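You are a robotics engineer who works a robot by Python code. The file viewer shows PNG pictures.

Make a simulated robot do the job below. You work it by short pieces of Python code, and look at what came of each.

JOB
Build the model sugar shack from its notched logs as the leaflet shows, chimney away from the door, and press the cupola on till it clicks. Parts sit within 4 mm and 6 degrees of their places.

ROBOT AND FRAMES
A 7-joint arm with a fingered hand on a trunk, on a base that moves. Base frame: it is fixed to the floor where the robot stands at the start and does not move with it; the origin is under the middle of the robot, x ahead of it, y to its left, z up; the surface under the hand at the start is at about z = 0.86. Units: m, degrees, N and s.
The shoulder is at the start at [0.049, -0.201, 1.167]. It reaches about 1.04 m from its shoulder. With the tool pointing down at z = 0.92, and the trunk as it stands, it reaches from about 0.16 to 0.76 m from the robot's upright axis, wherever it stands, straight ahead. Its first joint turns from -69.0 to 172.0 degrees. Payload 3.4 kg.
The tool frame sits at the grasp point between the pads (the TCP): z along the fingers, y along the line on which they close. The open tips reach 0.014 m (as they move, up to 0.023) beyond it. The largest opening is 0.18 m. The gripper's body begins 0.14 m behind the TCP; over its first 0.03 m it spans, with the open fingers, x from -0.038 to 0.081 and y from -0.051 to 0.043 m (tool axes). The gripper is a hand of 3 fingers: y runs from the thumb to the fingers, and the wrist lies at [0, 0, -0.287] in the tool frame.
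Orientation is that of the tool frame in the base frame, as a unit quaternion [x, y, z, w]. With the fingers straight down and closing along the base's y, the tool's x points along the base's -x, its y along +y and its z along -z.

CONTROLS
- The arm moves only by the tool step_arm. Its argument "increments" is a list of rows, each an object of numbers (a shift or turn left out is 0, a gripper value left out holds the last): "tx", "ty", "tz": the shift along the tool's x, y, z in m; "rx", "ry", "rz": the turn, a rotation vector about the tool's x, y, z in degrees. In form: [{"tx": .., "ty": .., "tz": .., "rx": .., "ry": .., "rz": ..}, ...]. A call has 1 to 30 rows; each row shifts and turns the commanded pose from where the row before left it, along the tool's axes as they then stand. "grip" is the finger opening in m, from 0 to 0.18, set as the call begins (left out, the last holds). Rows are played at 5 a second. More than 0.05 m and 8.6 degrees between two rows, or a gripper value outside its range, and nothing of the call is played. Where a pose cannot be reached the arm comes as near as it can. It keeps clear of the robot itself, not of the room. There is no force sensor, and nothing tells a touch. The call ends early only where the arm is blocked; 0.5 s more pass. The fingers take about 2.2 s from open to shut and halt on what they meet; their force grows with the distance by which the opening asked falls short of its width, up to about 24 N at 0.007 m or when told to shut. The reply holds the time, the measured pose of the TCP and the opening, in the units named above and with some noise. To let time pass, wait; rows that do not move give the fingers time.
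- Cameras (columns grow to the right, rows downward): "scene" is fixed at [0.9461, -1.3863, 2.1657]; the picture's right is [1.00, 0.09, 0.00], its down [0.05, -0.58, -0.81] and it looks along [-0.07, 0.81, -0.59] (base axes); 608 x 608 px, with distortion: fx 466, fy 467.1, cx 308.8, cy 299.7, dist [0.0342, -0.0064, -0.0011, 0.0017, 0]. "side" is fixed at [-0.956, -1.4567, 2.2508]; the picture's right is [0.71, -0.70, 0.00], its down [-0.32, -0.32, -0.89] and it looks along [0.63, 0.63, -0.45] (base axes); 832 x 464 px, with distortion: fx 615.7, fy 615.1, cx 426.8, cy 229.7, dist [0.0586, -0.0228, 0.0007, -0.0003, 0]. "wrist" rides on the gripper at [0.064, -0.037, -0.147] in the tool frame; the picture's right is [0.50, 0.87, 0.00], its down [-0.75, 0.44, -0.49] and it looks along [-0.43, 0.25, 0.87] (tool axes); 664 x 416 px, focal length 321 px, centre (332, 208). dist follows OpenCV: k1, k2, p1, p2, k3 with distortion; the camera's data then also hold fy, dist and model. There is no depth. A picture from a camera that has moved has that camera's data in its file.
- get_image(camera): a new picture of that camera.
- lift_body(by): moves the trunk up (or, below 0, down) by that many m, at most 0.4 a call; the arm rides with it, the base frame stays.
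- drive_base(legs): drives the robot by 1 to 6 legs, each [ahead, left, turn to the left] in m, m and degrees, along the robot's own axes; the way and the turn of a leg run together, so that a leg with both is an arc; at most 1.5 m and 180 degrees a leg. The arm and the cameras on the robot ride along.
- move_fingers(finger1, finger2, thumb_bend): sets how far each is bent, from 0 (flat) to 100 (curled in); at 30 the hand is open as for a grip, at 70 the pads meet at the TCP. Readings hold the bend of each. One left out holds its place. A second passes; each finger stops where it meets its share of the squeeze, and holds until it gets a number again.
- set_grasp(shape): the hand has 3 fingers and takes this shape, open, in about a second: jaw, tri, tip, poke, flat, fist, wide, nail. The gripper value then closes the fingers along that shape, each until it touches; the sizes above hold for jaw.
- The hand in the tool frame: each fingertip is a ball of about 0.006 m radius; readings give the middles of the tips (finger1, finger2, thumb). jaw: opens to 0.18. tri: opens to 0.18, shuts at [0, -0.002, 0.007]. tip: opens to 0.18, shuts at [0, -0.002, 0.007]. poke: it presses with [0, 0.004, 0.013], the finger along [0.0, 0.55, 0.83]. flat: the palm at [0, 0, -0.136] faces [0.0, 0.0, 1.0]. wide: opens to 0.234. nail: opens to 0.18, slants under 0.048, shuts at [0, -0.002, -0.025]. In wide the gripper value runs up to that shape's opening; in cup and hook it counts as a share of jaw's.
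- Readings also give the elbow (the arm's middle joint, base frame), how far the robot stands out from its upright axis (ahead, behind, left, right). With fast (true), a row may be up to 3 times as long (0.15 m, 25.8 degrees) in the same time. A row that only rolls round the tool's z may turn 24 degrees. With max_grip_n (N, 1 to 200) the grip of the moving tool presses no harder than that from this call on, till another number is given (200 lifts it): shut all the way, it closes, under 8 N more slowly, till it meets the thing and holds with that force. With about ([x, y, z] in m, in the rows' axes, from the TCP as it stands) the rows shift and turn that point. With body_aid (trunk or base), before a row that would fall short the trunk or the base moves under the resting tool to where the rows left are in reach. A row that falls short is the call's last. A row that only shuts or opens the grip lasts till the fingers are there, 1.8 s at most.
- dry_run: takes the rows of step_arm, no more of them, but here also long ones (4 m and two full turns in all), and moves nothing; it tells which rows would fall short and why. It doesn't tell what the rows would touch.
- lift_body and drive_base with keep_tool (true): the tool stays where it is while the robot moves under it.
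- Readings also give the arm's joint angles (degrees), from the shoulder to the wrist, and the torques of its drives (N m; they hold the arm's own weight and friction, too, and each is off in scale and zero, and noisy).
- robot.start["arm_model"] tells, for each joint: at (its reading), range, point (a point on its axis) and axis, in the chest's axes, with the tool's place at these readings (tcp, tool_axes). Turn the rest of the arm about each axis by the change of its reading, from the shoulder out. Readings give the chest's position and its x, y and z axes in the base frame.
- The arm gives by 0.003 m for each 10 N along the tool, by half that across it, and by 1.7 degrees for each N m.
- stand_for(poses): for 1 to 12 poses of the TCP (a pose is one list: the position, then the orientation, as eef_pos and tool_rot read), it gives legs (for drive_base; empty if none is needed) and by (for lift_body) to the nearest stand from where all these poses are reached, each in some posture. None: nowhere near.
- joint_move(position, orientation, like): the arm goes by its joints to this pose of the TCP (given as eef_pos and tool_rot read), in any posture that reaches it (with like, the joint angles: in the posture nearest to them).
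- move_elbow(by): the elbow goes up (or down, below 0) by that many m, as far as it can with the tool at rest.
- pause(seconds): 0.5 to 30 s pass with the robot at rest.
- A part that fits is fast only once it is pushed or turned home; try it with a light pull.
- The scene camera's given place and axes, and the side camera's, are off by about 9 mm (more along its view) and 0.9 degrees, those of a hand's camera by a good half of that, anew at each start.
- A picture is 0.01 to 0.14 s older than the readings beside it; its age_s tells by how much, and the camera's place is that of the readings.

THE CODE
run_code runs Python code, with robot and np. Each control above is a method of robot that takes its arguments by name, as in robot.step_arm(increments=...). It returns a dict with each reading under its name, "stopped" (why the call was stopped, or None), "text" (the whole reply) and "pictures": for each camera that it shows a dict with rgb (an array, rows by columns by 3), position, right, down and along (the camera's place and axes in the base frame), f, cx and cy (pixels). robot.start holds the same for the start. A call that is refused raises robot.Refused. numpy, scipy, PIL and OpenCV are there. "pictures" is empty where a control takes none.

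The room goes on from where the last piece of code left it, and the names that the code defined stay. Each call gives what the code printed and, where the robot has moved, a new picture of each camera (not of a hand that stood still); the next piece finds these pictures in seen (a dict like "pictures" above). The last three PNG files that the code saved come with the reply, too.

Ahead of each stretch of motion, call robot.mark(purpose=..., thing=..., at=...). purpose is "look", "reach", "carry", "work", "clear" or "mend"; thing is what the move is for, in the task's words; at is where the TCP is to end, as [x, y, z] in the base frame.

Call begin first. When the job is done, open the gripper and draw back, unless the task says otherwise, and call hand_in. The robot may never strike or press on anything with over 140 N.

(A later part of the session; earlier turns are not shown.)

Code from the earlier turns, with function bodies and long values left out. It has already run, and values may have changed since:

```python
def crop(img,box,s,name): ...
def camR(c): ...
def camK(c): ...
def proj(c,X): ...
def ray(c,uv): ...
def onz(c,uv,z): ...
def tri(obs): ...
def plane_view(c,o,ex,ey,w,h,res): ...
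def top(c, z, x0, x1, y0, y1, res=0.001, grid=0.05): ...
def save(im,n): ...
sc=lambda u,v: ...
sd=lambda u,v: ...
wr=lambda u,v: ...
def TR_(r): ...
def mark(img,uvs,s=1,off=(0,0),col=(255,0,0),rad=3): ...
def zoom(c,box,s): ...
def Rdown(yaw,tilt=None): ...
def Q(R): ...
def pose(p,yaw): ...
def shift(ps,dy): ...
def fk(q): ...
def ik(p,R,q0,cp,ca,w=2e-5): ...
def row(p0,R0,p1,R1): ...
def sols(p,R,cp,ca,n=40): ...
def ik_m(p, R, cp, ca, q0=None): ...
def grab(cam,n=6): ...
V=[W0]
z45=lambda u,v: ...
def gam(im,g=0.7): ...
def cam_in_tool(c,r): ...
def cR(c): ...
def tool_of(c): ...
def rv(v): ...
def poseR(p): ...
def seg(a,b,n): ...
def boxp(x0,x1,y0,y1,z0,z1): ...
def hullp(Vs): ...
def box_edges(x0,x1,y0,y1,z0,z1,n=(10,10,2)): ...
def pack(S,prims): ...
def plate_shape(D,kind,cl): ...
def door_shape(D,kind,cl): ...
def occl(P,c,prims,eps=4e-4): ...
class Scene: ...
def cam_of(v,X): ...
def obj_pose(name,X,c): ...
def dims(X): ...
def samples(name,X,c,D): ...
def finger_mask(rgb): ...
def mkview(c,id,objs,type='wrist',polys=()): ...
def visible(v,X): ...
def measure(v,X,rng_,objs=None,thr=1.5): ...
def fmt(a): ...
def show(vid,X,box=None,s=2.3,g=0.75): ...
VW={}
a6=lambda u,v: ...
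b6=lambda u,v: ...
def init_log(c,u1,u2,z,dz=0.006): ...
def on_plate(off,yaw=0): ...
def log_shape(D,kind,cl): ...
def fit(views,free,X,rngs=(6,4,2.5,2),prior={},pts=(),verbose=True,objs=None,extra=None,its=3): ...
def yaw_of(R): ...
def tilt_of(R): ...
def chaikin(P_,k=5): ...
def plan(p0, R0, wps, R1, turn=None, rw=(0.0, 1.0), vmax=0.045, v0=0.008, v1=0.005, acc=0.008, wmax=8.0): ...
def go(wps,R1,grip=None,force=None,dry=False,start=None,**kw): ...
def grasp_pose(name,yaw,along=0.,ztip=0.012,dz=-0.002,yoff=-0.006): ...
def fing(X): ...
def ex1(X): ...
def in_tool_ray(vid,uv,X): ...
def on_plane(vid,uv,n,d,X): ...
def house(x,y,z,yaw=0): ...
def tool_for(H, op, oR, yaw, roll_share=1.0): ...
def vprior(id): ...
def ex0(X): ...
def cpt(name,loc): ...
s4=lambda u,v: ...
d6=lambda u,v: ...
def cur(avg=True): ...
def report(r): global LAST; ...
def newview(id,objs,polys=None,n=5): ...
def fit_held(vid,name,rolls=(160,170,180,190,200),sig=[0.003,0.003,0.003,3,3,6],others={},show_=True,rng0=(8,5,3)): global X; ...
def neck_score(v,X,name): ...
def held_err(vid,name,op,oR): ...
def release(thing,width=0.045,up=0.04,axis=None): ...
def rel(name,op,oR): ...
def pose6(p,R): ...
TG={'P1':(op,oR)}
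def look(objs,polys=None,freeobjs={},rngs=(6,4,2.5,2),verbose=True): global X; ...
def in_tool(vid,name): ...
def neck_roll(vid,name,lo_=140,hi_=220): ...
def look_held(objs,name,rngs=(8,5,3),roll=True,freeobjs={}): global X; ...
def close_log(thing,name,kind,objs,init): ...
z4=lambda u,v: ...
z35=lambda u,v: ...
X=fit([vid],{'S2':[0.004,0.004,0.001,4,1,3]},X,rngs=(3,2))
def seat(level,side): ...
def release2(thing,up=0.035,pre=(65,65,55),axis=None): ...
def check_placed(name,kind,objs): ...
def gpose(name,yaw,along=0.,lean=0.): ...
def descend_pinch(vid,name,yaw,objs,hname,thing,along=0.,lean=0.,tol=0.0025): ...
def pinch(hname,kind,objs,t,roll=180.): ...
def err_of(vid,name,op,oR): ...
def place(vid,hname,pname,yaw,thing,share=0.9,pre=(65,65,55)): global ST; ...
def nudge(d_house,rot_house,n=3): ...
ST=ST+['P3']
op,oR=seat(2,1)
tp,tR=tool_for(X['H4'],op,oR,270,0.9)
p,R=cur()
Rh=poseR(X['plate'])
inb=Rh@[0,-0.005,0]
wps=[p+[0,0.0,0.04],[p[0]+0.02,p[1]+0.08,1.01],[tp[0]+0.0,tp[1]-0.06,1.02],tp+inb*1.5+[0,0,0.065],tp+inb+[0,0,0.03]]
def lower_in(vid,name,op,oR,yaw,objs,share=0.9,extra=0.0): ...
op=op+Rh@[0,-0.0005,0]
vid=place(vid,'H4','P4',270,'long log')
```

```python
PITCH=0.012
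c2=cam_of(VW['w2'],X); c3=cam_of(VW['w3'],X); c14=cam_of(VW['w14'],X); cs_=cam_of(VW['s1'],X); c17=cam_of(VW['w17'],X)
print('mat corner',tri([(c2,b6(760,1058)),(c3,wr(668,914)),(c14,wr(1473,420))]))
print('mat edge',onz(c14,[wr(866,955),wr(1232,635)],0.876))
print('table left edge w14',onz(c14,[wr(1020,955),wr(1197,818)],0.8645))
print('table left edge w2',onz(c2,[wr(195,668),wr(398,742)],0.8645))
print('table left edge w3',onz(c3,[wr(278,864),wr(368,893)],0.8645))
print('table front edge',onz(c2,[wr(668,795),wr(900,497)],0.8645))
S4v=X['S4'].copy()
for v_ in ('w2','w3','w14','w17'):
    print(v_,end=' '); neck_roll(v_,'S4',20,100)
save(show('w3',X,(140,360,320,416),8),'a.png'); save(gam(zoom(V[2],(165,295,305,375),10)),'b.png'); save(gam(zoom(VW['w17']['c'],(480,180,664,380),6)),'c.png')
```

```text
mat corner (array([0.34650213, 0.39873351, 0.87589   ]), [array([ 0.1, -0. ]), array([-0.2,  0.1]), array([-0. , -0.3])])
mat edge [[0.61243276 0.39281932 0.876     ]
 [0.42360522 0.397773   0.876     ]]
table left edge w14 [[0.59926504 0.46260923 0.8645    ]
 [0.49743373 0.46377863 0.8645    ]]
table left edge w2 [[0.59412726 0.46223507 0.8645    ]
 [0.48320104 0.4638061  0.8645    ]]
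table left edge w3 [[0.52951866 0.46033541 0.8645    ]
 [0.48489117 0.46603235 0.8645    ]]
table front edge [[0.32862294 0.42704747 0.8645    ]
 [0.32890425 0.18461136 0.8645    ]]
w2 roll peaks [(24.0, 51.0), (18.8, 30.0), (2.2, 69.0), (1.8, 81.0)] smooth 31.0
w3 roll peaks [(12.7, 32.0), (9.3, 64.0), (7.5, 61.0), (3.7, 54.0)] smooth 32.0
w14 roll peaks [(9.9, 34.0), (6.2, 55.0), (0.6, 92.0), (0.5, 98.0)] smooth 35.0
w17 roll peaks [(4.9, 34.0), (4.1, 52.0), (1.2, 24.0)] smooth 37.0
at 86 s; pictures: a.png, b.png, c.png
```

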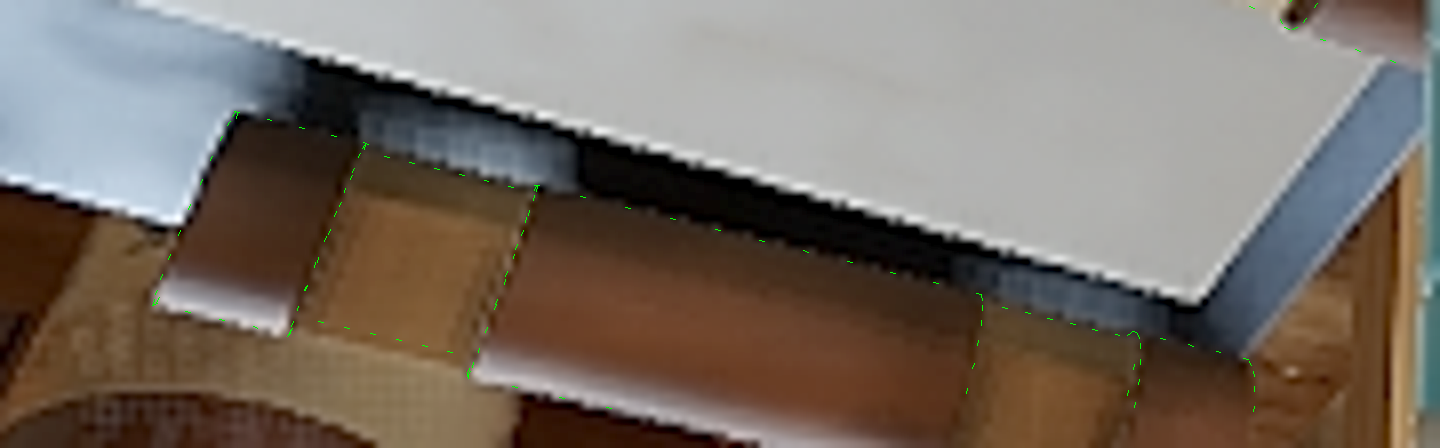

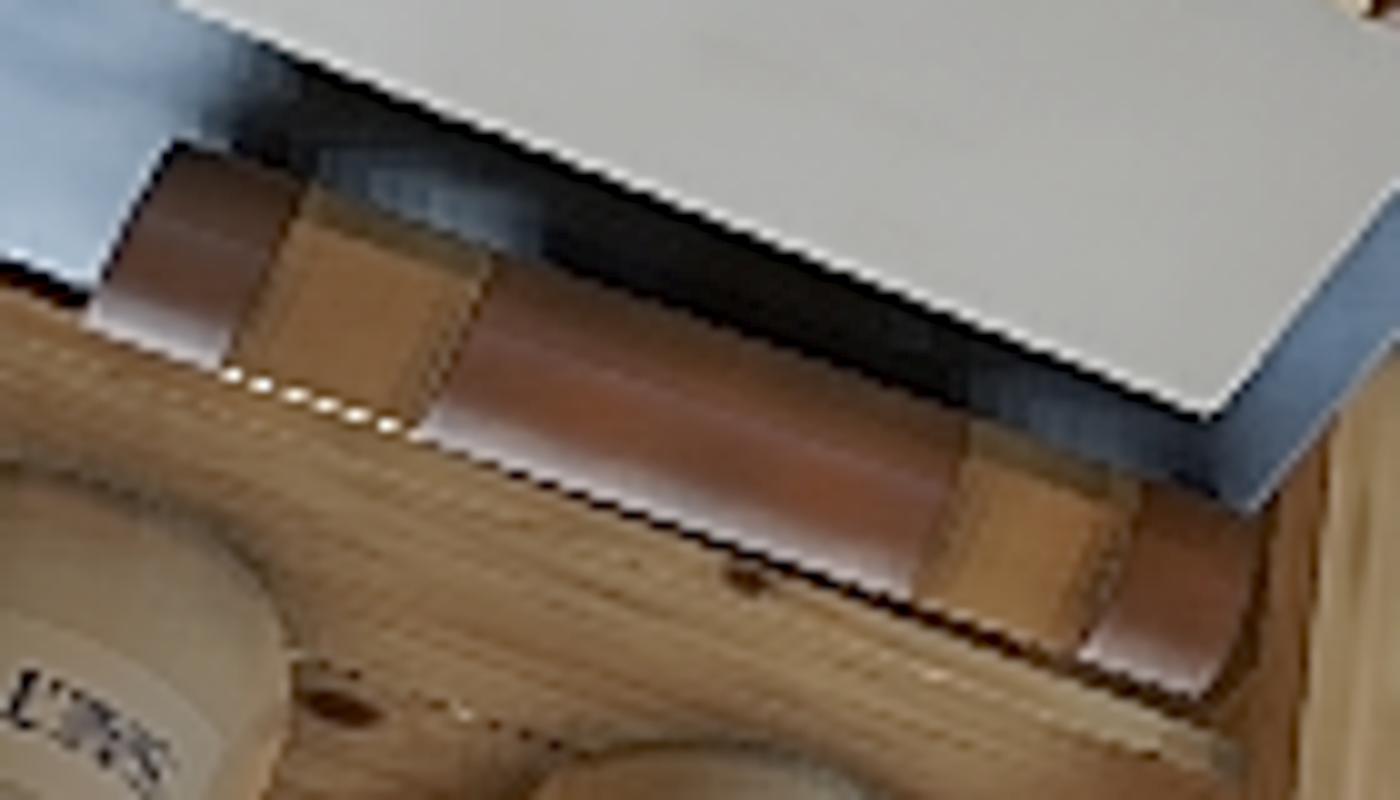

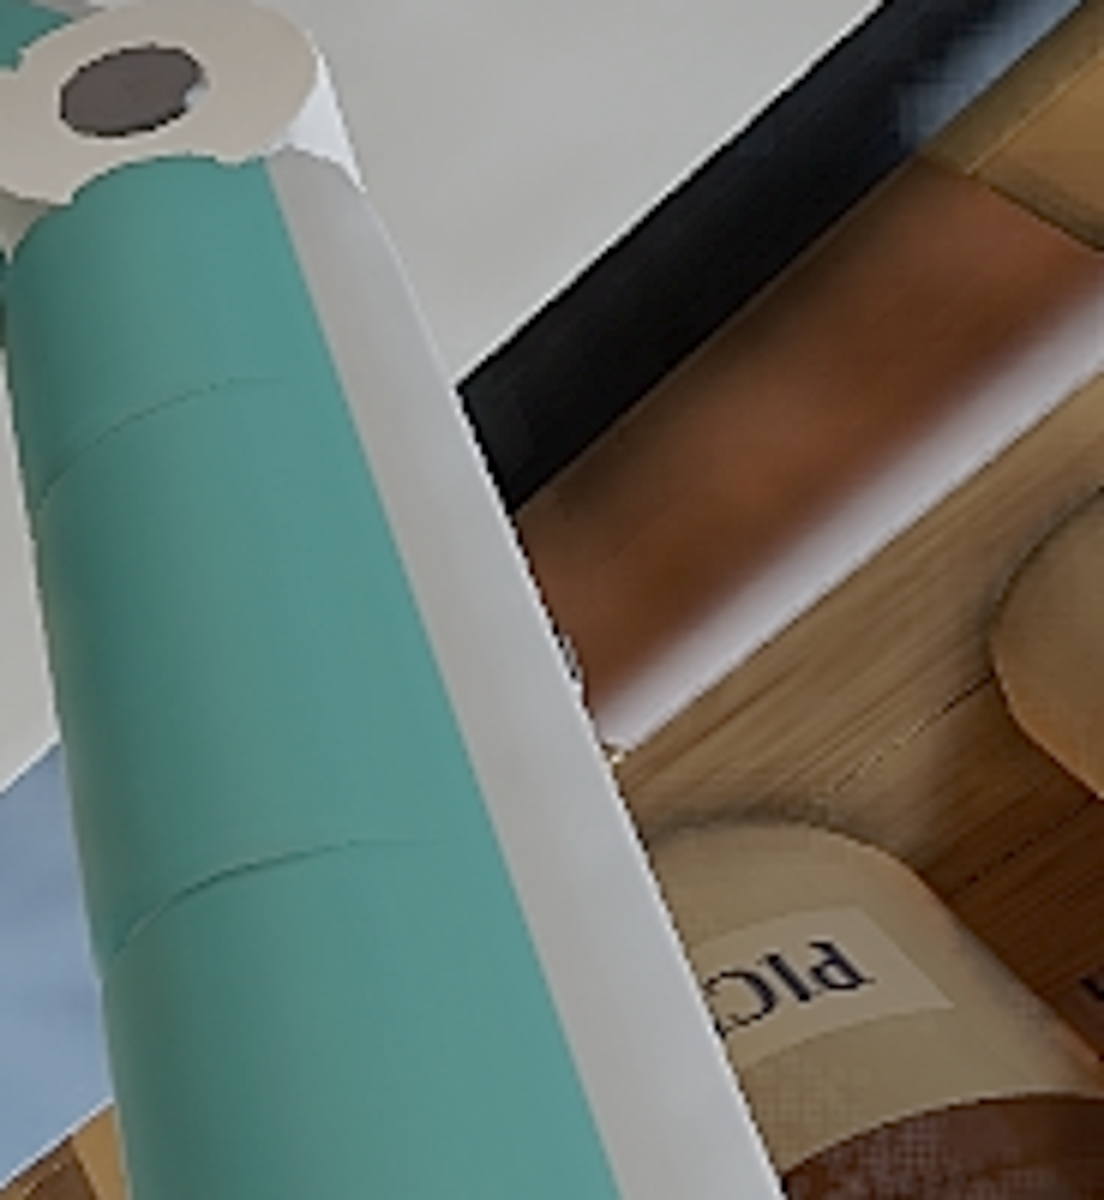

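```python
X['S4'][5]=33; X['S3'][5]=0
def gpose(name,yaw,along=0.,lean=0.):
    o=X[name]; y=o[3]+180*round((yaw-o[3])/180); R=Rdown(y)@rv([lean,0,0])
    return o[:3]-R@[along,-0.0132,0.0038],R
gp,gR=gpose('S3',180); p,R=cur(); print(gp)
robot.mark(purpose='reach',thing='short log',at=gp.tolist())
r=go([p+[0,0.01,0.035],[gp[0]+0.03,gp[1]-0.05,1.0],gp+[0,0,0.035]],gR,rw=(0.1,0.9),v0=0.012,v1=0.006,acc=0.005)
vid=look(ST+['S3'],freeobjs={'S3':[0.003,0.003,0.0005,3,0,3]},rngs=(9,6,4,2.5,2)); in_tool(vid,'S3'); neck_roll(vid,'S3',-40,40)
save(show(vid,X),'a.png')
```

```text
[0.42663716 0.28452149 0.89189209]
18 rows
t 90.7 stopped None tcp [0.4273 0.2861 0.9267] yaw 178.59 tilt [-0.23  0.44] grip 0.0369
  tips [[0.0156, 0.0101, 0.0074], [-0.0151, 0.0091, 0.0074], [0.0002, -0.0405, 0.0071]] q [116.3, 12.1, -106.5, 99.1, -71.1, 76.1, -6.9] tau [20.68, 1.9, 9.07, -1.93, 0.99, -0.22, 0.09]
w36 plate:26/0.29 S3:139/0.21
v:w36 [-0.0006 0.0007 -0.0015 0.01 0.01 -0.02] +- [0.0002 0.0005 0.0004 0.06 0.06 0.06]
S3 [0.4271 0.2966 0.8882 -1.59 0.00 2.93] +- [0.0003 0.0005 0.0004 0.09 0.00 1.01]
S3 in tool [ 0.001  -0.01    0.0375] yaw 0.2
roll peaks [(25.0, -6.0), (15.2, 3.0), (1.3, 24.0), (1.2, 39.0)] smooth -8.0
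at 91 s; pictures: scene, wrist, side, a.png
```

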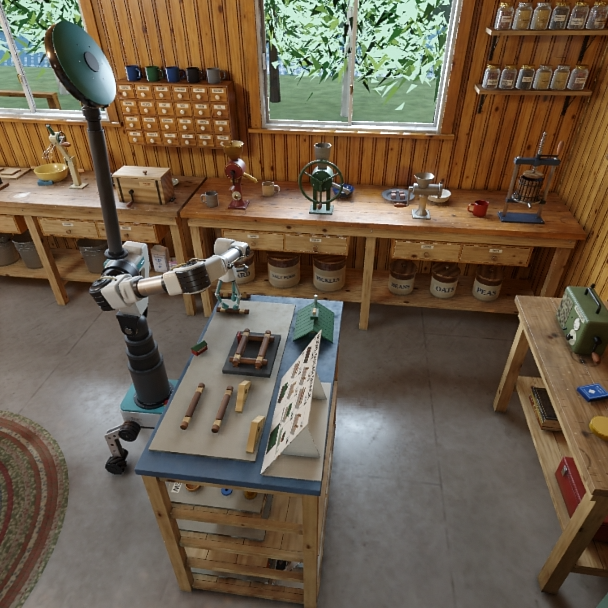

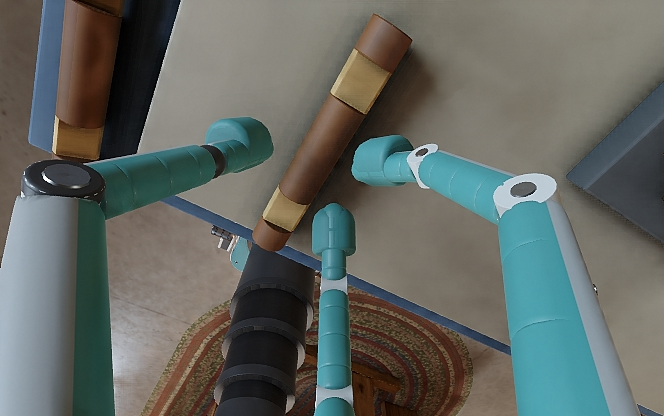

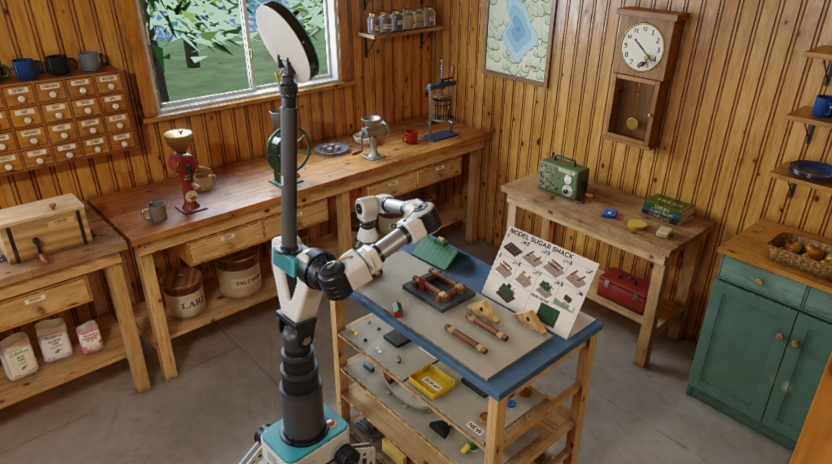

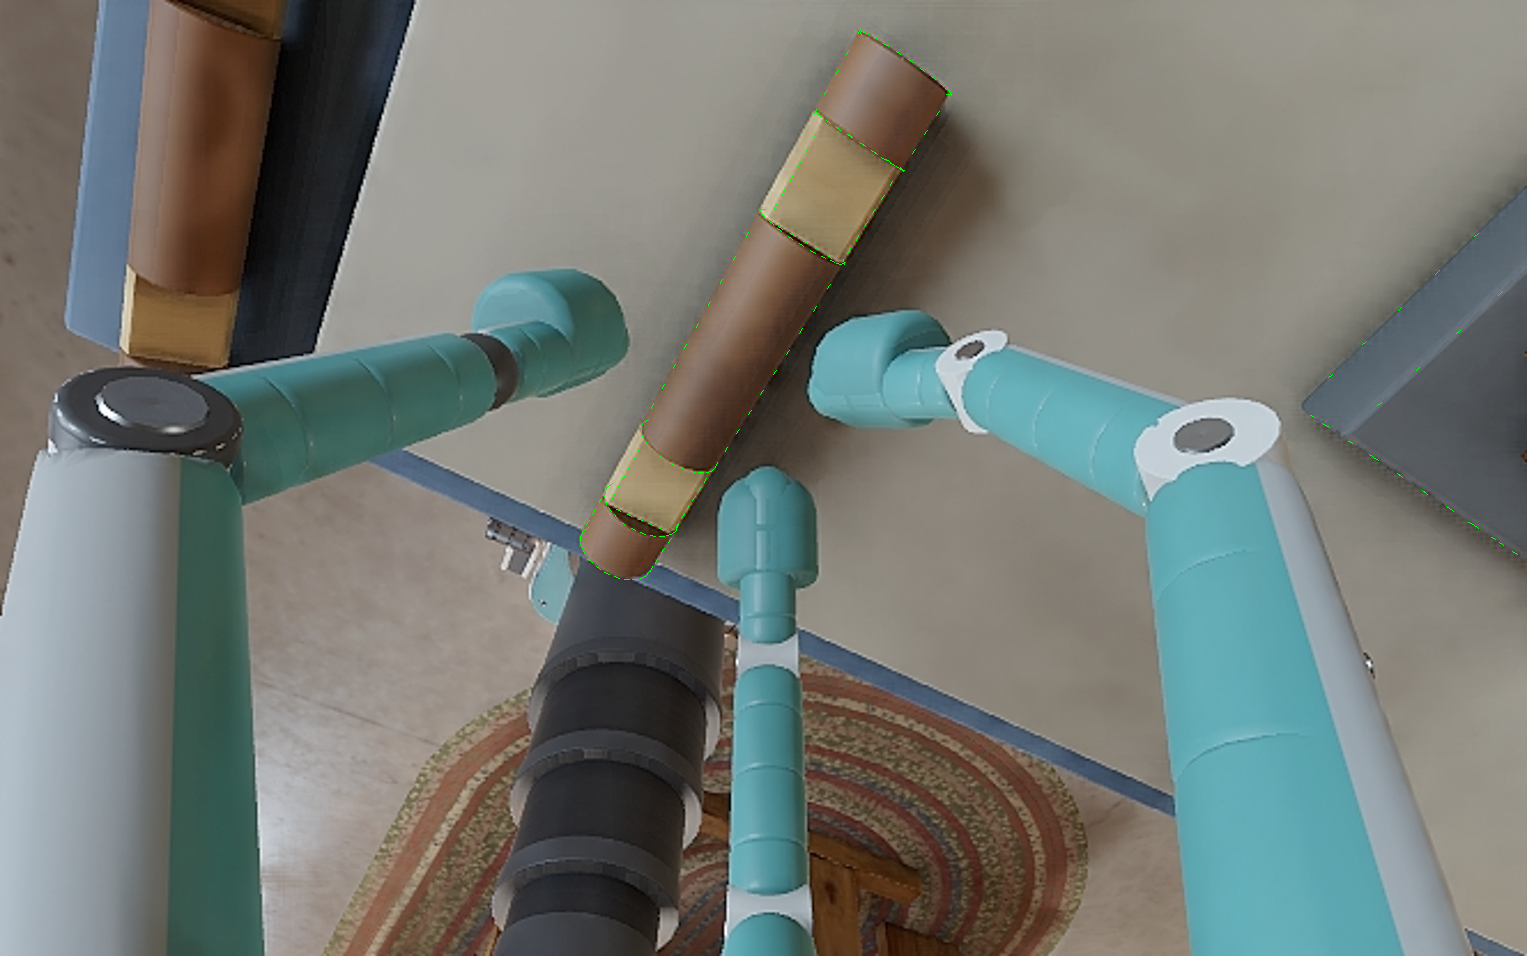

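```python
X['S3'][5]=0
VW[vid]['objs'].append('S4'); X=fit([vid],{'S4':[0.003,0.003,0.0005,3,0,5]},X,rngs=(8,5,3,2),objs=['S4'])
vid=descend_pinch(vid,'S3',180,['plate','S4'],'H5','short log')
```

```text
w36 S4:62/0.23
S4 [0.4049 0.4335 0.8767 1.08 0.00 34.25] +- [0.0002 0.0002 0.0004 0.15 0.00 1.50]
6 rows
t 92.3 stopped None tcp [0.4292 0.2814 0.8929] yaw 178.61 tilt [-0.25 -0.06] grip 0.0369
  tips [[0.0156, 0.0101, 0.0074], [-0.0151, 0.0091, 0.0074], [0.0002, -0.0405, 0.0071]] q [115.8, 12.0, -109.3, 100.4, -73.1, 72.8, -6.1] tau [20.77, 1.32, 9.38, -1.74, 0.98, -0.21, 0.12]
w37 plate:15/0.20 S4:34/0.18 S3:138/0.19
v:w37 [-0.0010 0.0011 0.0002 0.02 0.02 0.01] +- [0.0001 0.0002 0.0002 0.06 0.05 0.03]
S3 [0.4271 0.2967 0.8882 -1.58 0.00 2.28] +- [0.0001 0.0002 0.0002 0.07 0.00 0.94]
S3 in tool [-0.0012 -0.0145  0.0044] yaw 0.2
t 93.6 stopped None tcp [0.4292 0.2814 0.8929] yaw 178.60 tilt [-0.22 -0.08] grip 0.0166
  tips [[0.0054, 0.004, 0.0073], [-0.0053, 0.0033, 0.0063], [0.0002, -0.028, 0.0077]] q [115.8, 12.1, -109.3, 100.4, -73.1, 72.8, -6.1] tau [21.54, 1.37, 9.31, -2.09, 1.07, -0.13, 0.07]
[70.0, 70.0, 62.0]
roll peaks [(25.9, 173.0), (12.0, 183.0), (1.2, 214.0), (1.0, 204.0)] smooth 171.0
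w38 plate:15/0.25 S4:37/0.17 H5:121/0.21
v:w38 [-0.0011 0.0013 -0.0006 0.01 0.01 -0.01] +- [0.0001 0.0001 0.0002 0.05 0.06 0.03]
H5 [-0.0010 -0.0120 0.0037 0.03 -0.01 171.00] +- [0.0001 0.0001 0.0002 0.07 0.20 0.00]
at 94 s; pictures: scene, wrist, side, a.png, b.png
```

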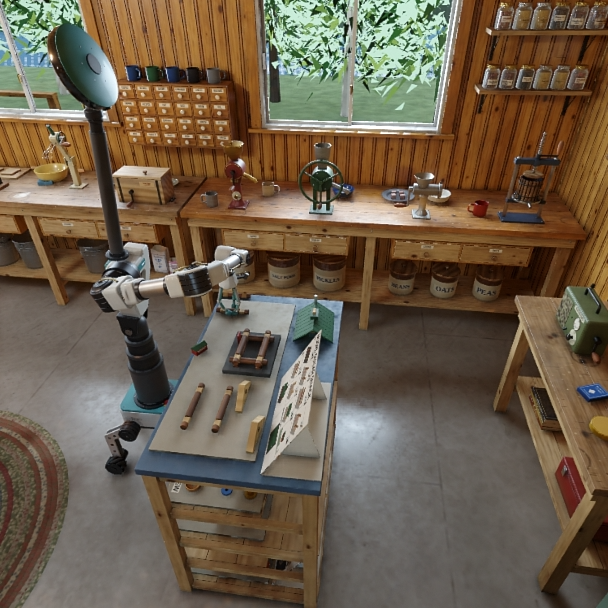

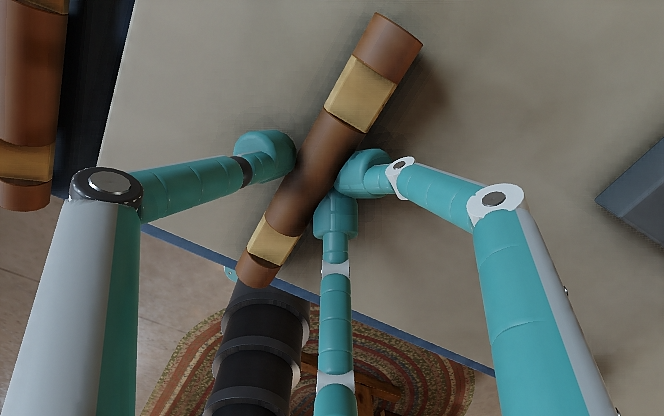

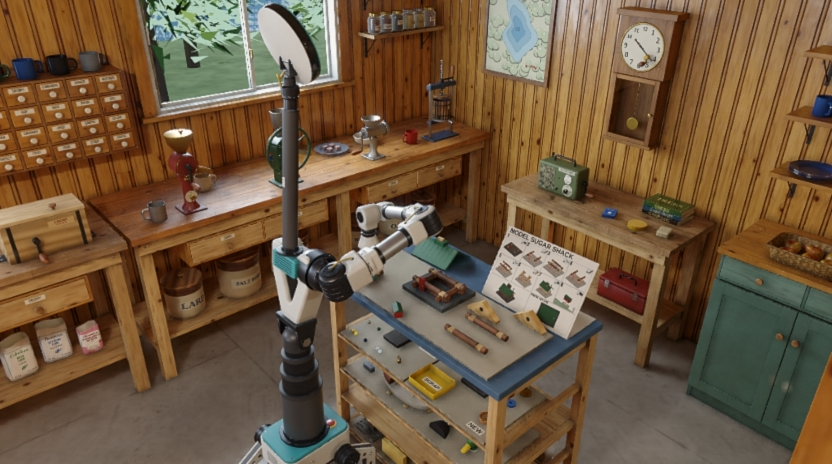

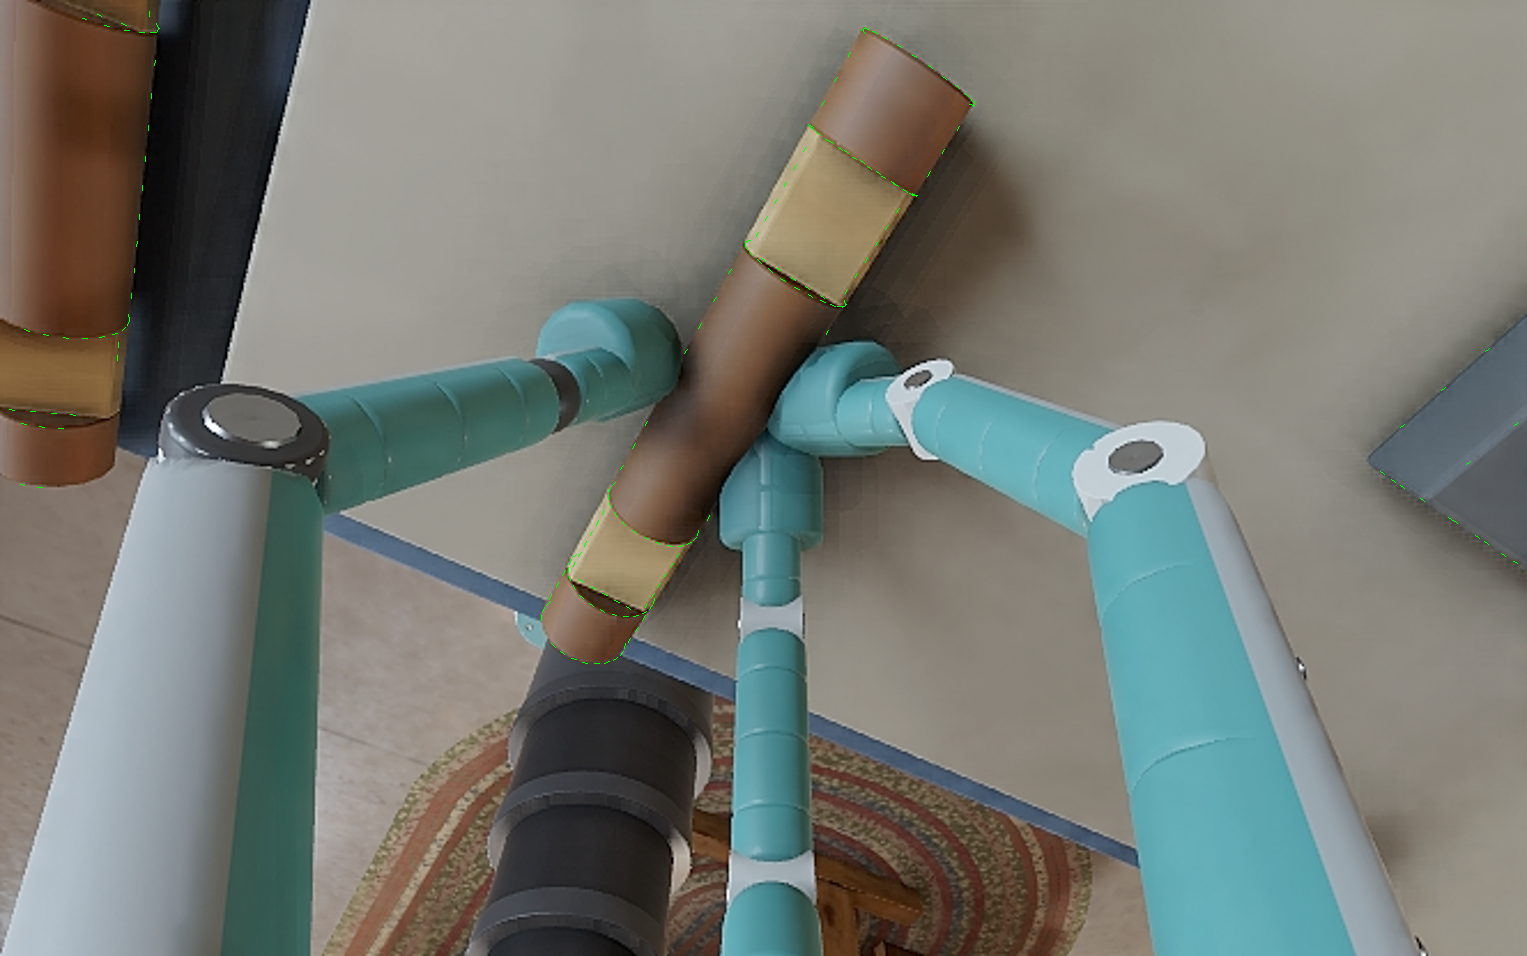

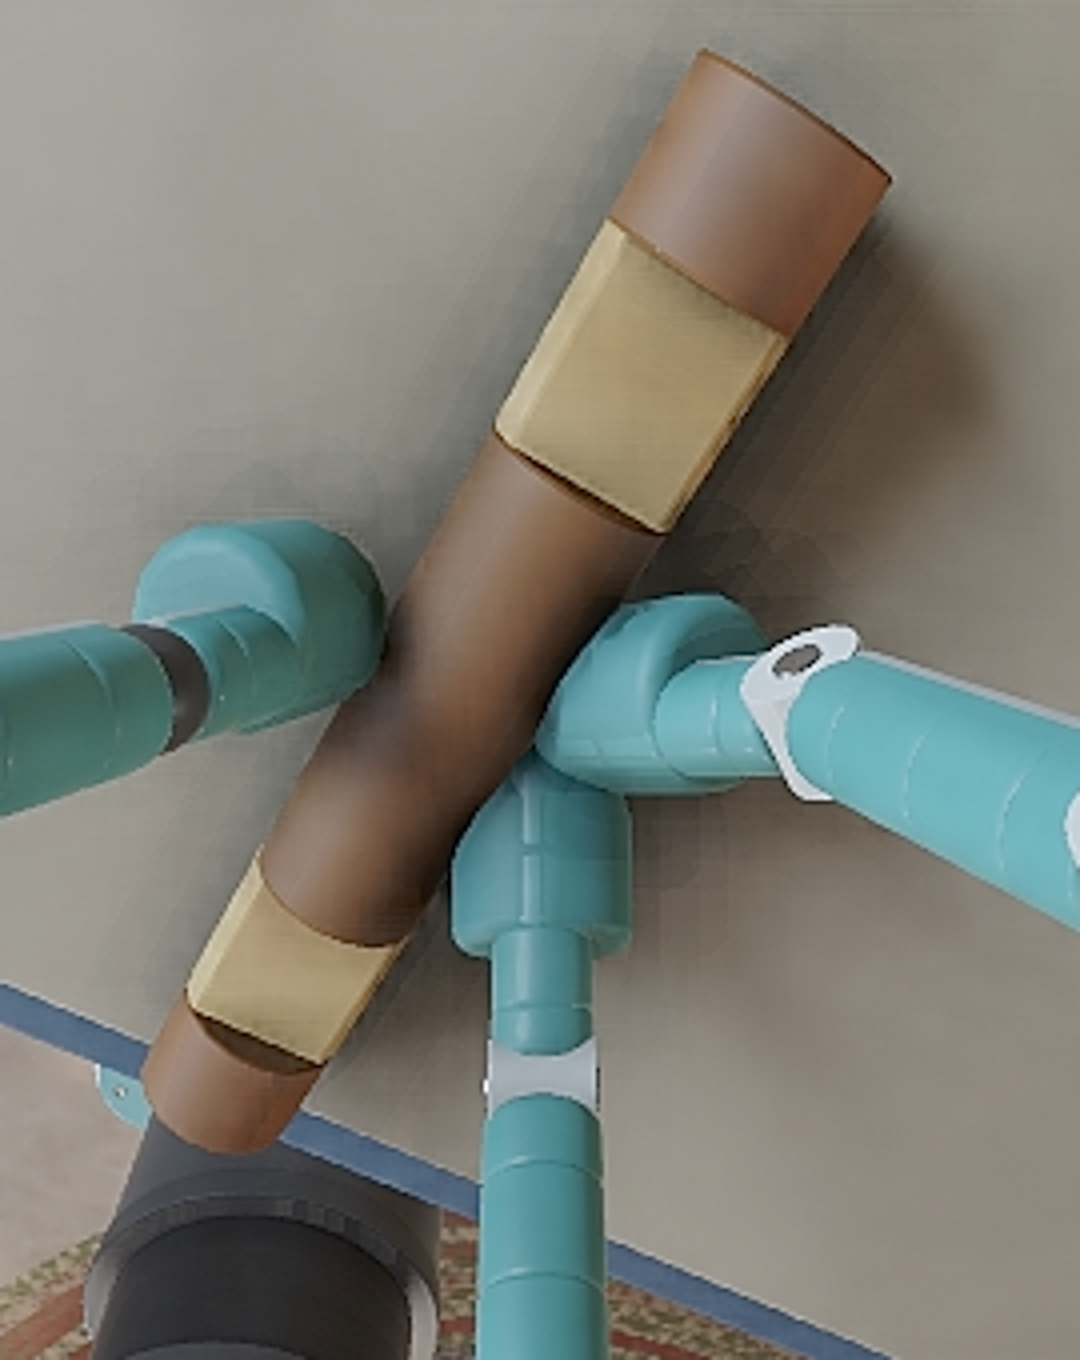

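```python
import inspect
W=grab('wrist',5); save(gam(zoom(W,(0,0,664,416),2.3)),'a.png'); save(gam(zoom(W,(200,0,470,340),4)),'b.png')
```

```text
at 94 s; pictures: a.png, b.png
```

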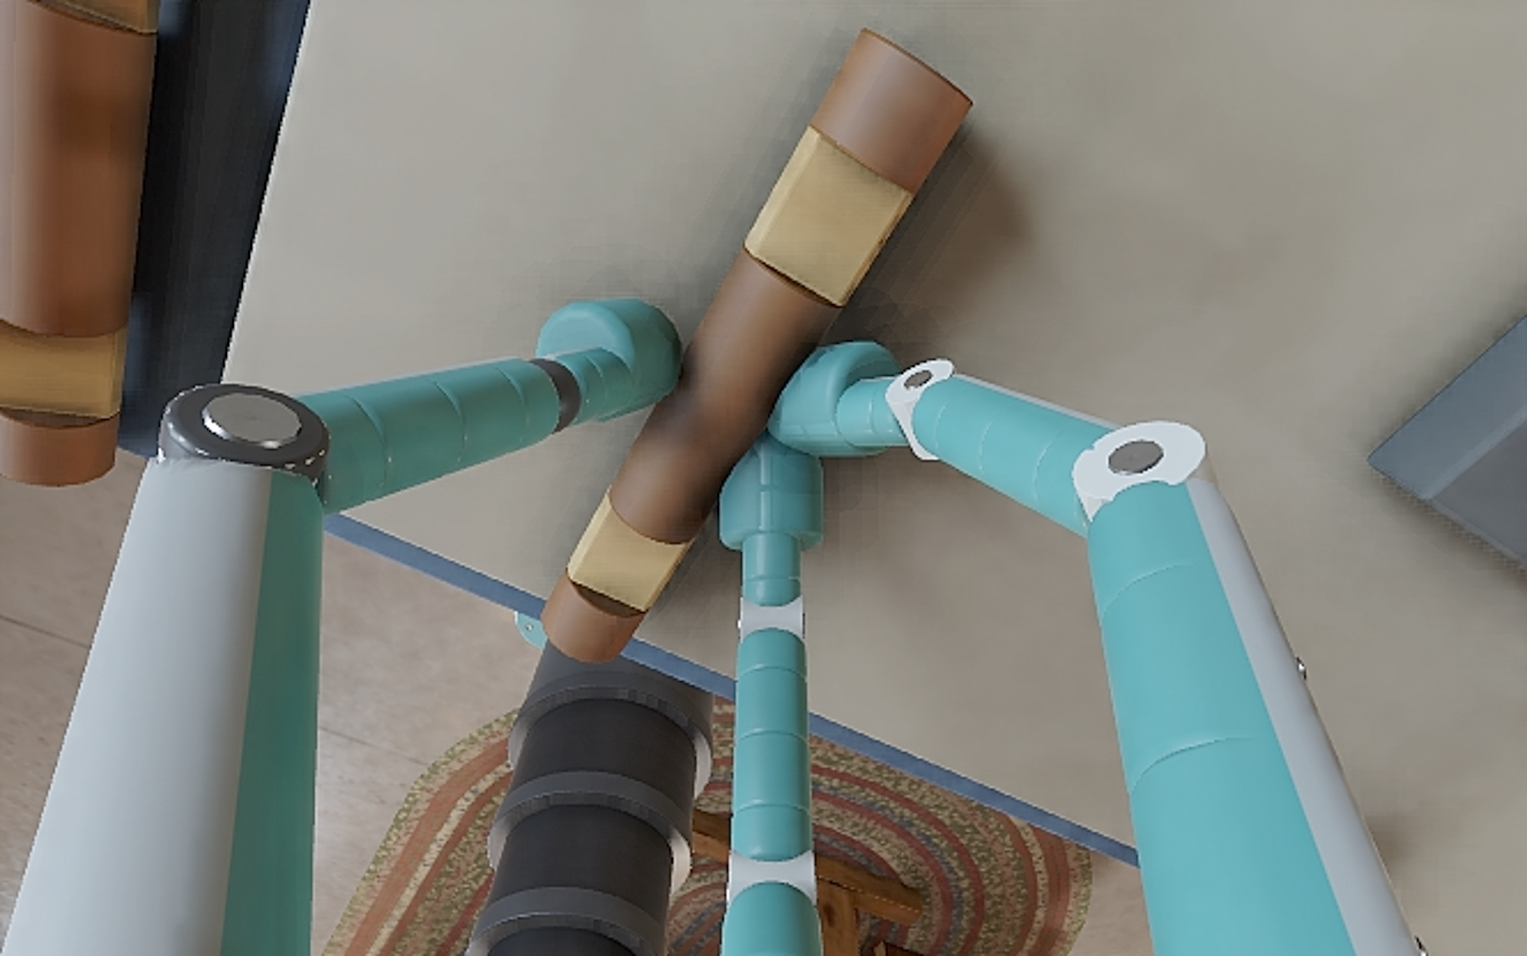

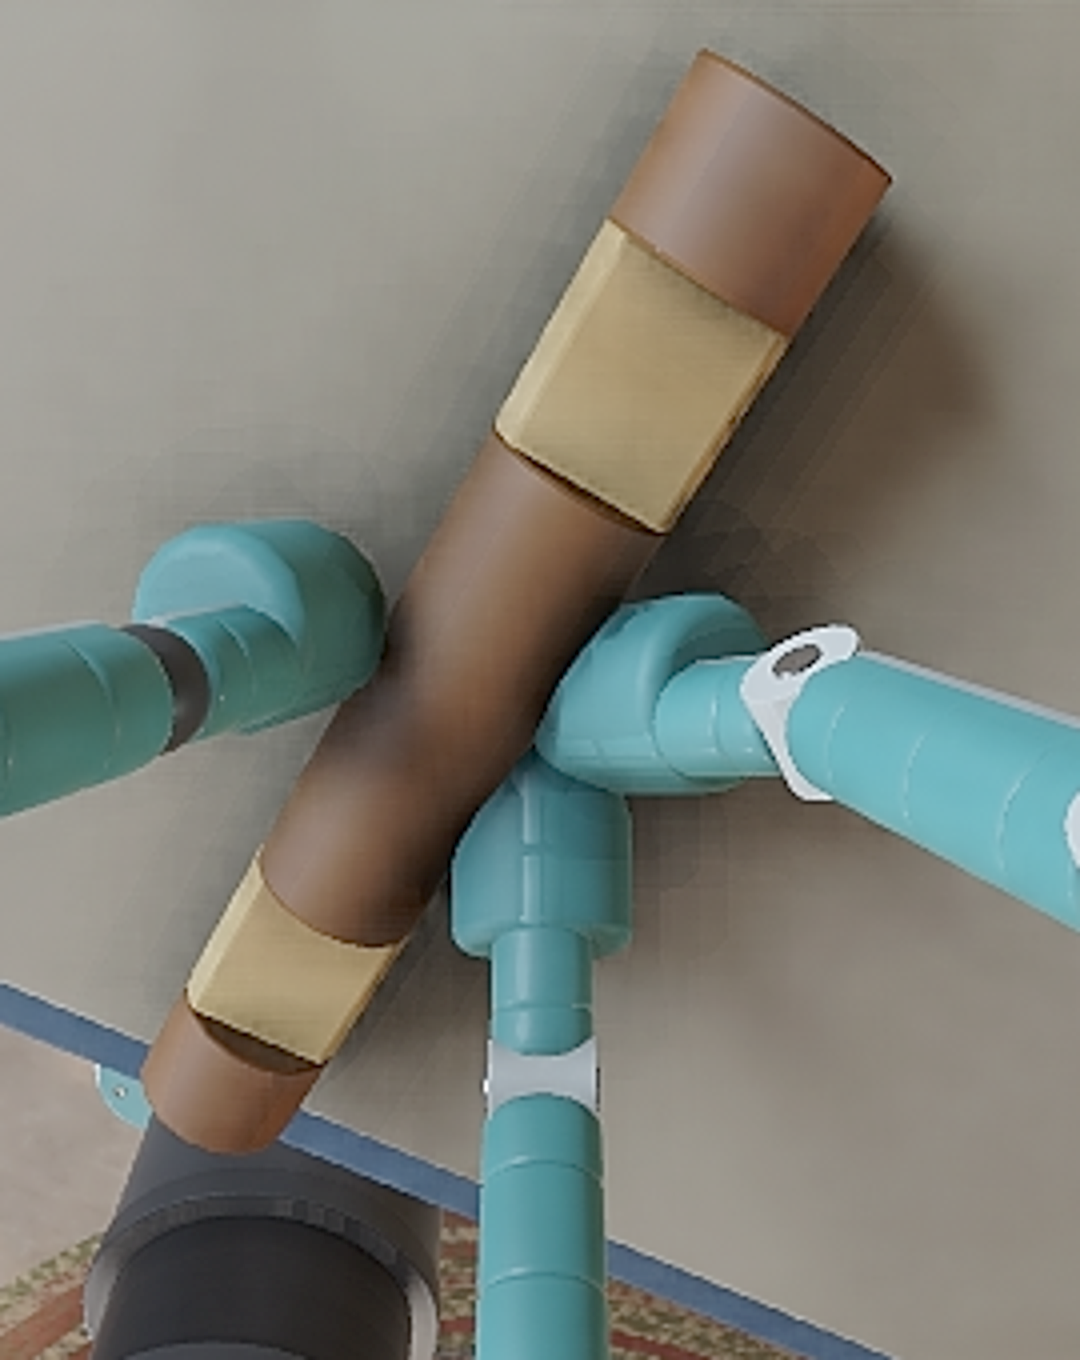

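```python
X['H5'][5]=181
TG['P5']=seat(3,1); op,oR=TG['P5']; tp,tR=tool_for(X['H5'],op,oR,180,0.9); p,R=cur(); print(p,tp,yaw_of(tR))
robot.mark(purpose='carry',thing='short log',at=tp.tolist())
r=go([p+[0,0,0.05],[p[0]+0.02,p[1]-0.025,0.985],[tp[0]-0.02,tp[1]+0.03,1.0],tp+[0,0.003,0.055],tp+[0,0.002,0.028]],tR,rw=(0.15,0.8),v0=0.004,v1=0.005,acc=0.005)
vid=look_held(ST,'H5',roll=False); held_err(vid,'H5',op,oR); save(show(vid,X),'a.png')
```

```text
[0.42921033 0.28140559 0.89287491] [0.57999774 0.07982697 0.93637198] 178.41830456238048
15 rows
t 97.1 stopped None tcp [0.5784 0.079  0.9641] yaw 178.12 tilt [-0.53  0.03] grip 0.0168
  tips [[0.0052, 0.0033, 0.007], [-0.005, 0.0025, 0.007], [0.0002, -0.028, 0.0077]] q [117.4, 34.5, -109.9, 86.5, -72.2, 84.6, -40.1] tau [22.58, -1.08, 9.73, -2.06, 1.03, -0.2, 0.09]
w39 F:5/0.49 B:18/0.27 plate:36/0.56 door:15/0.41 P1:21/0.20 P2:69/0.39 P3:97/0.23 P4:87/0.21 H5:122/0.24
v:w39 [0.0026 0.0013 0.0001 -0.05 0.04 -0.03] +- [0.0001 0.0001 0.0002 0.05 0.05 0.03]
H5 [-0.0010 -0.0129 0.0036 0.03 0.00 181.00] +- [0.0001 0.0001 0.0002 0.07 0.21 0.00]
off (house along, across, up) mm [ 1.5 -0.2 28.2] rot (own x,y,z) deg [-0.4 -0.  -0.3]
at 97 s; pictures: scene, wrist, side, a.png
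```

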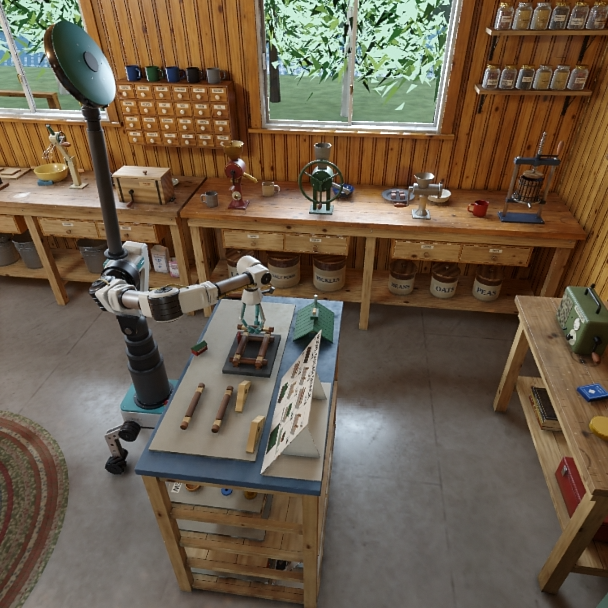

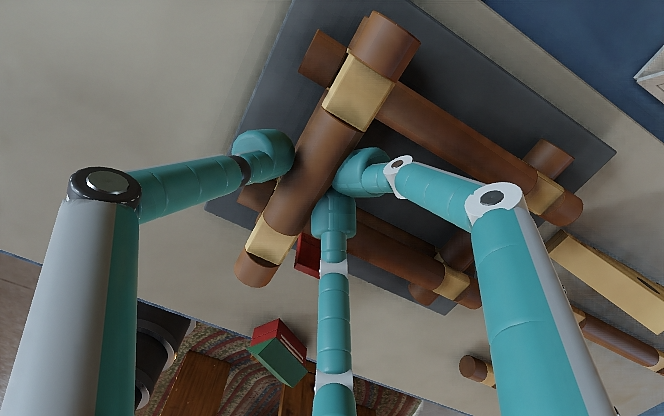

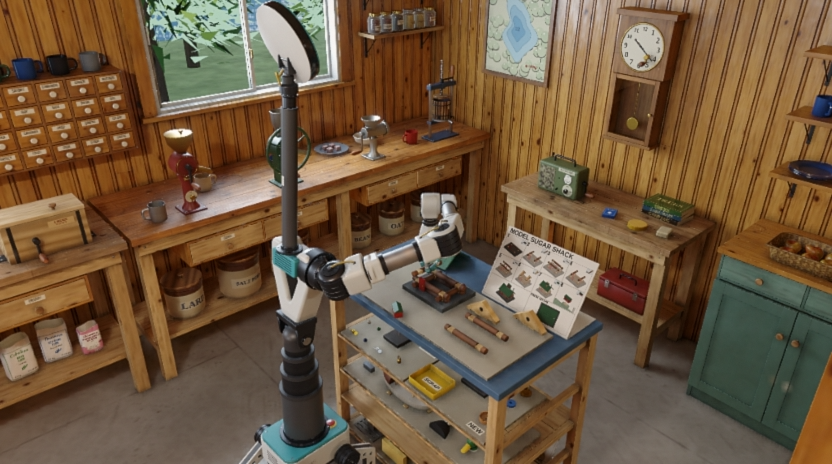

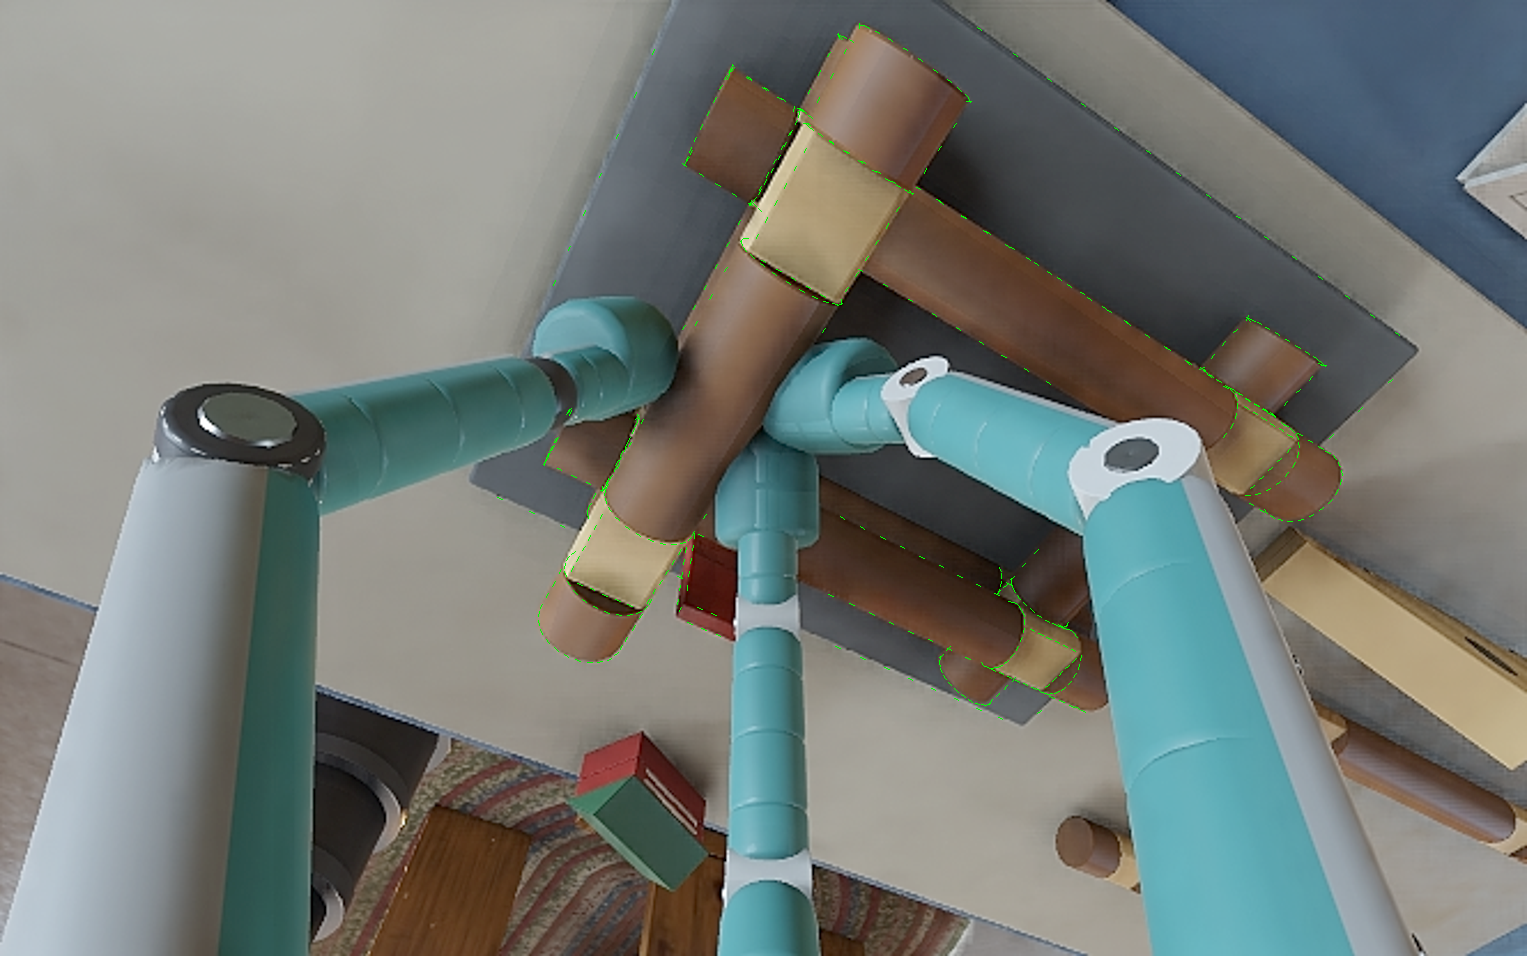

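```python
for n in ['P1','P2','P3','P4']: rel(n,*TG[n])
vid=place(vid,'H5','P5',180,'short log')
```

```text
P1 off mm [-0.3 -0.5 -0.3] rot deg [ 0.  -0.1  0.1]
P2 off mm [-0.2 -0.4  0.1] rot deg [ 0.  -0.2  0.3]
P3 off mm [ 0.  -0.8 -0.7] rot deg [ 1.1  0.  -0.1]
P4 off mm [-0.8  0.4 -0.8] rot deg [-0.4  0.2  0. ]
off (house along, across, up) mm [ 1.5 -0.2 28.2] rot (own x,y,z) deg [-0.4 -0.  -0.3]
7 rows
t 98.7 stopped None tcp [0.5778 0.0789 0.9368] yaw 178.57 tilt [-0.82 -0.09] grip 0.0168
  tips [[0.0052, 0.0033, 0.007], [-0.005, 0.0025, 0.007], [0.0002, -0.028, 0.0077]] q [115.2, 34.5, -110.6, 87.2, -74.2, 82.5, -39.8] tau [20.51, -1.55, 8.78, -1.32, 1.04, -0.22, 0.03]
w40 F:14/0.41 B:19/0.18 plate:38/0.59 door:19/0.68 P1:17/0.32 P2:67/0.36 P3:99/0.30 P4:84/0.54 H5:117/0.27
v:w40 [0.0026 0.0005 -0.0007 -0.06 0.07 -0.02] +- [0.0001 0.0001 0.0001 0.05 0.05 0.03]
H5 [-0.0010 -0.0128 0.0033 0.15 -0.03 181.00] +- [0.0001 0.0001 0.0002 0.08 0.22 0.00]
off (house along, across, up) mm [ 0.2 -0.   0.4] rot (own x,y,z) deg [-0.1  0.   0. ]
t 100.8 stopped None tcp [0.5776 0.0779 0.971 ] yaw 178.52 tilt [-0.87 -0.09] grip 0.0361
  tips [[0.0156, 0.0095, 0.0071], [-0.0152, 0.0093, 0.0066], [-0.0005, -0.0399, 0.0066]] q [118.1, 34.5, -110.0, 86.6, -72.0, 85.2, -40.5] tau [22.8, -1.99, 9.43, -2.57, 1.16, -0.1, 0.02]
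w41 F:15/0.94 B:14/0.35 plate:40/0.53 door:19/1.25 P1:10/0.39 P2:68/0.40 P3:74/0.30 P4:117/0.51 P5:112/0.23
v:w41 [0.0009 0.0002 -0.0015 -0.01 0.10 0.01] +- [0.0001 0.0001 0.0002 0.05 0.05 0.03]
P5 [0.5793 0.0920 0.9328 178.41 -0.14 -2.41] +- [0.0001 0.0001 0.0004 0.10 0.38 1.25]
P5 off mm [ 0.2 -0.   0.3] rot deg [-2.4 -0.1  0. ]
at 101 s; pictures: scene, wrist, side, a.png, b.png
```

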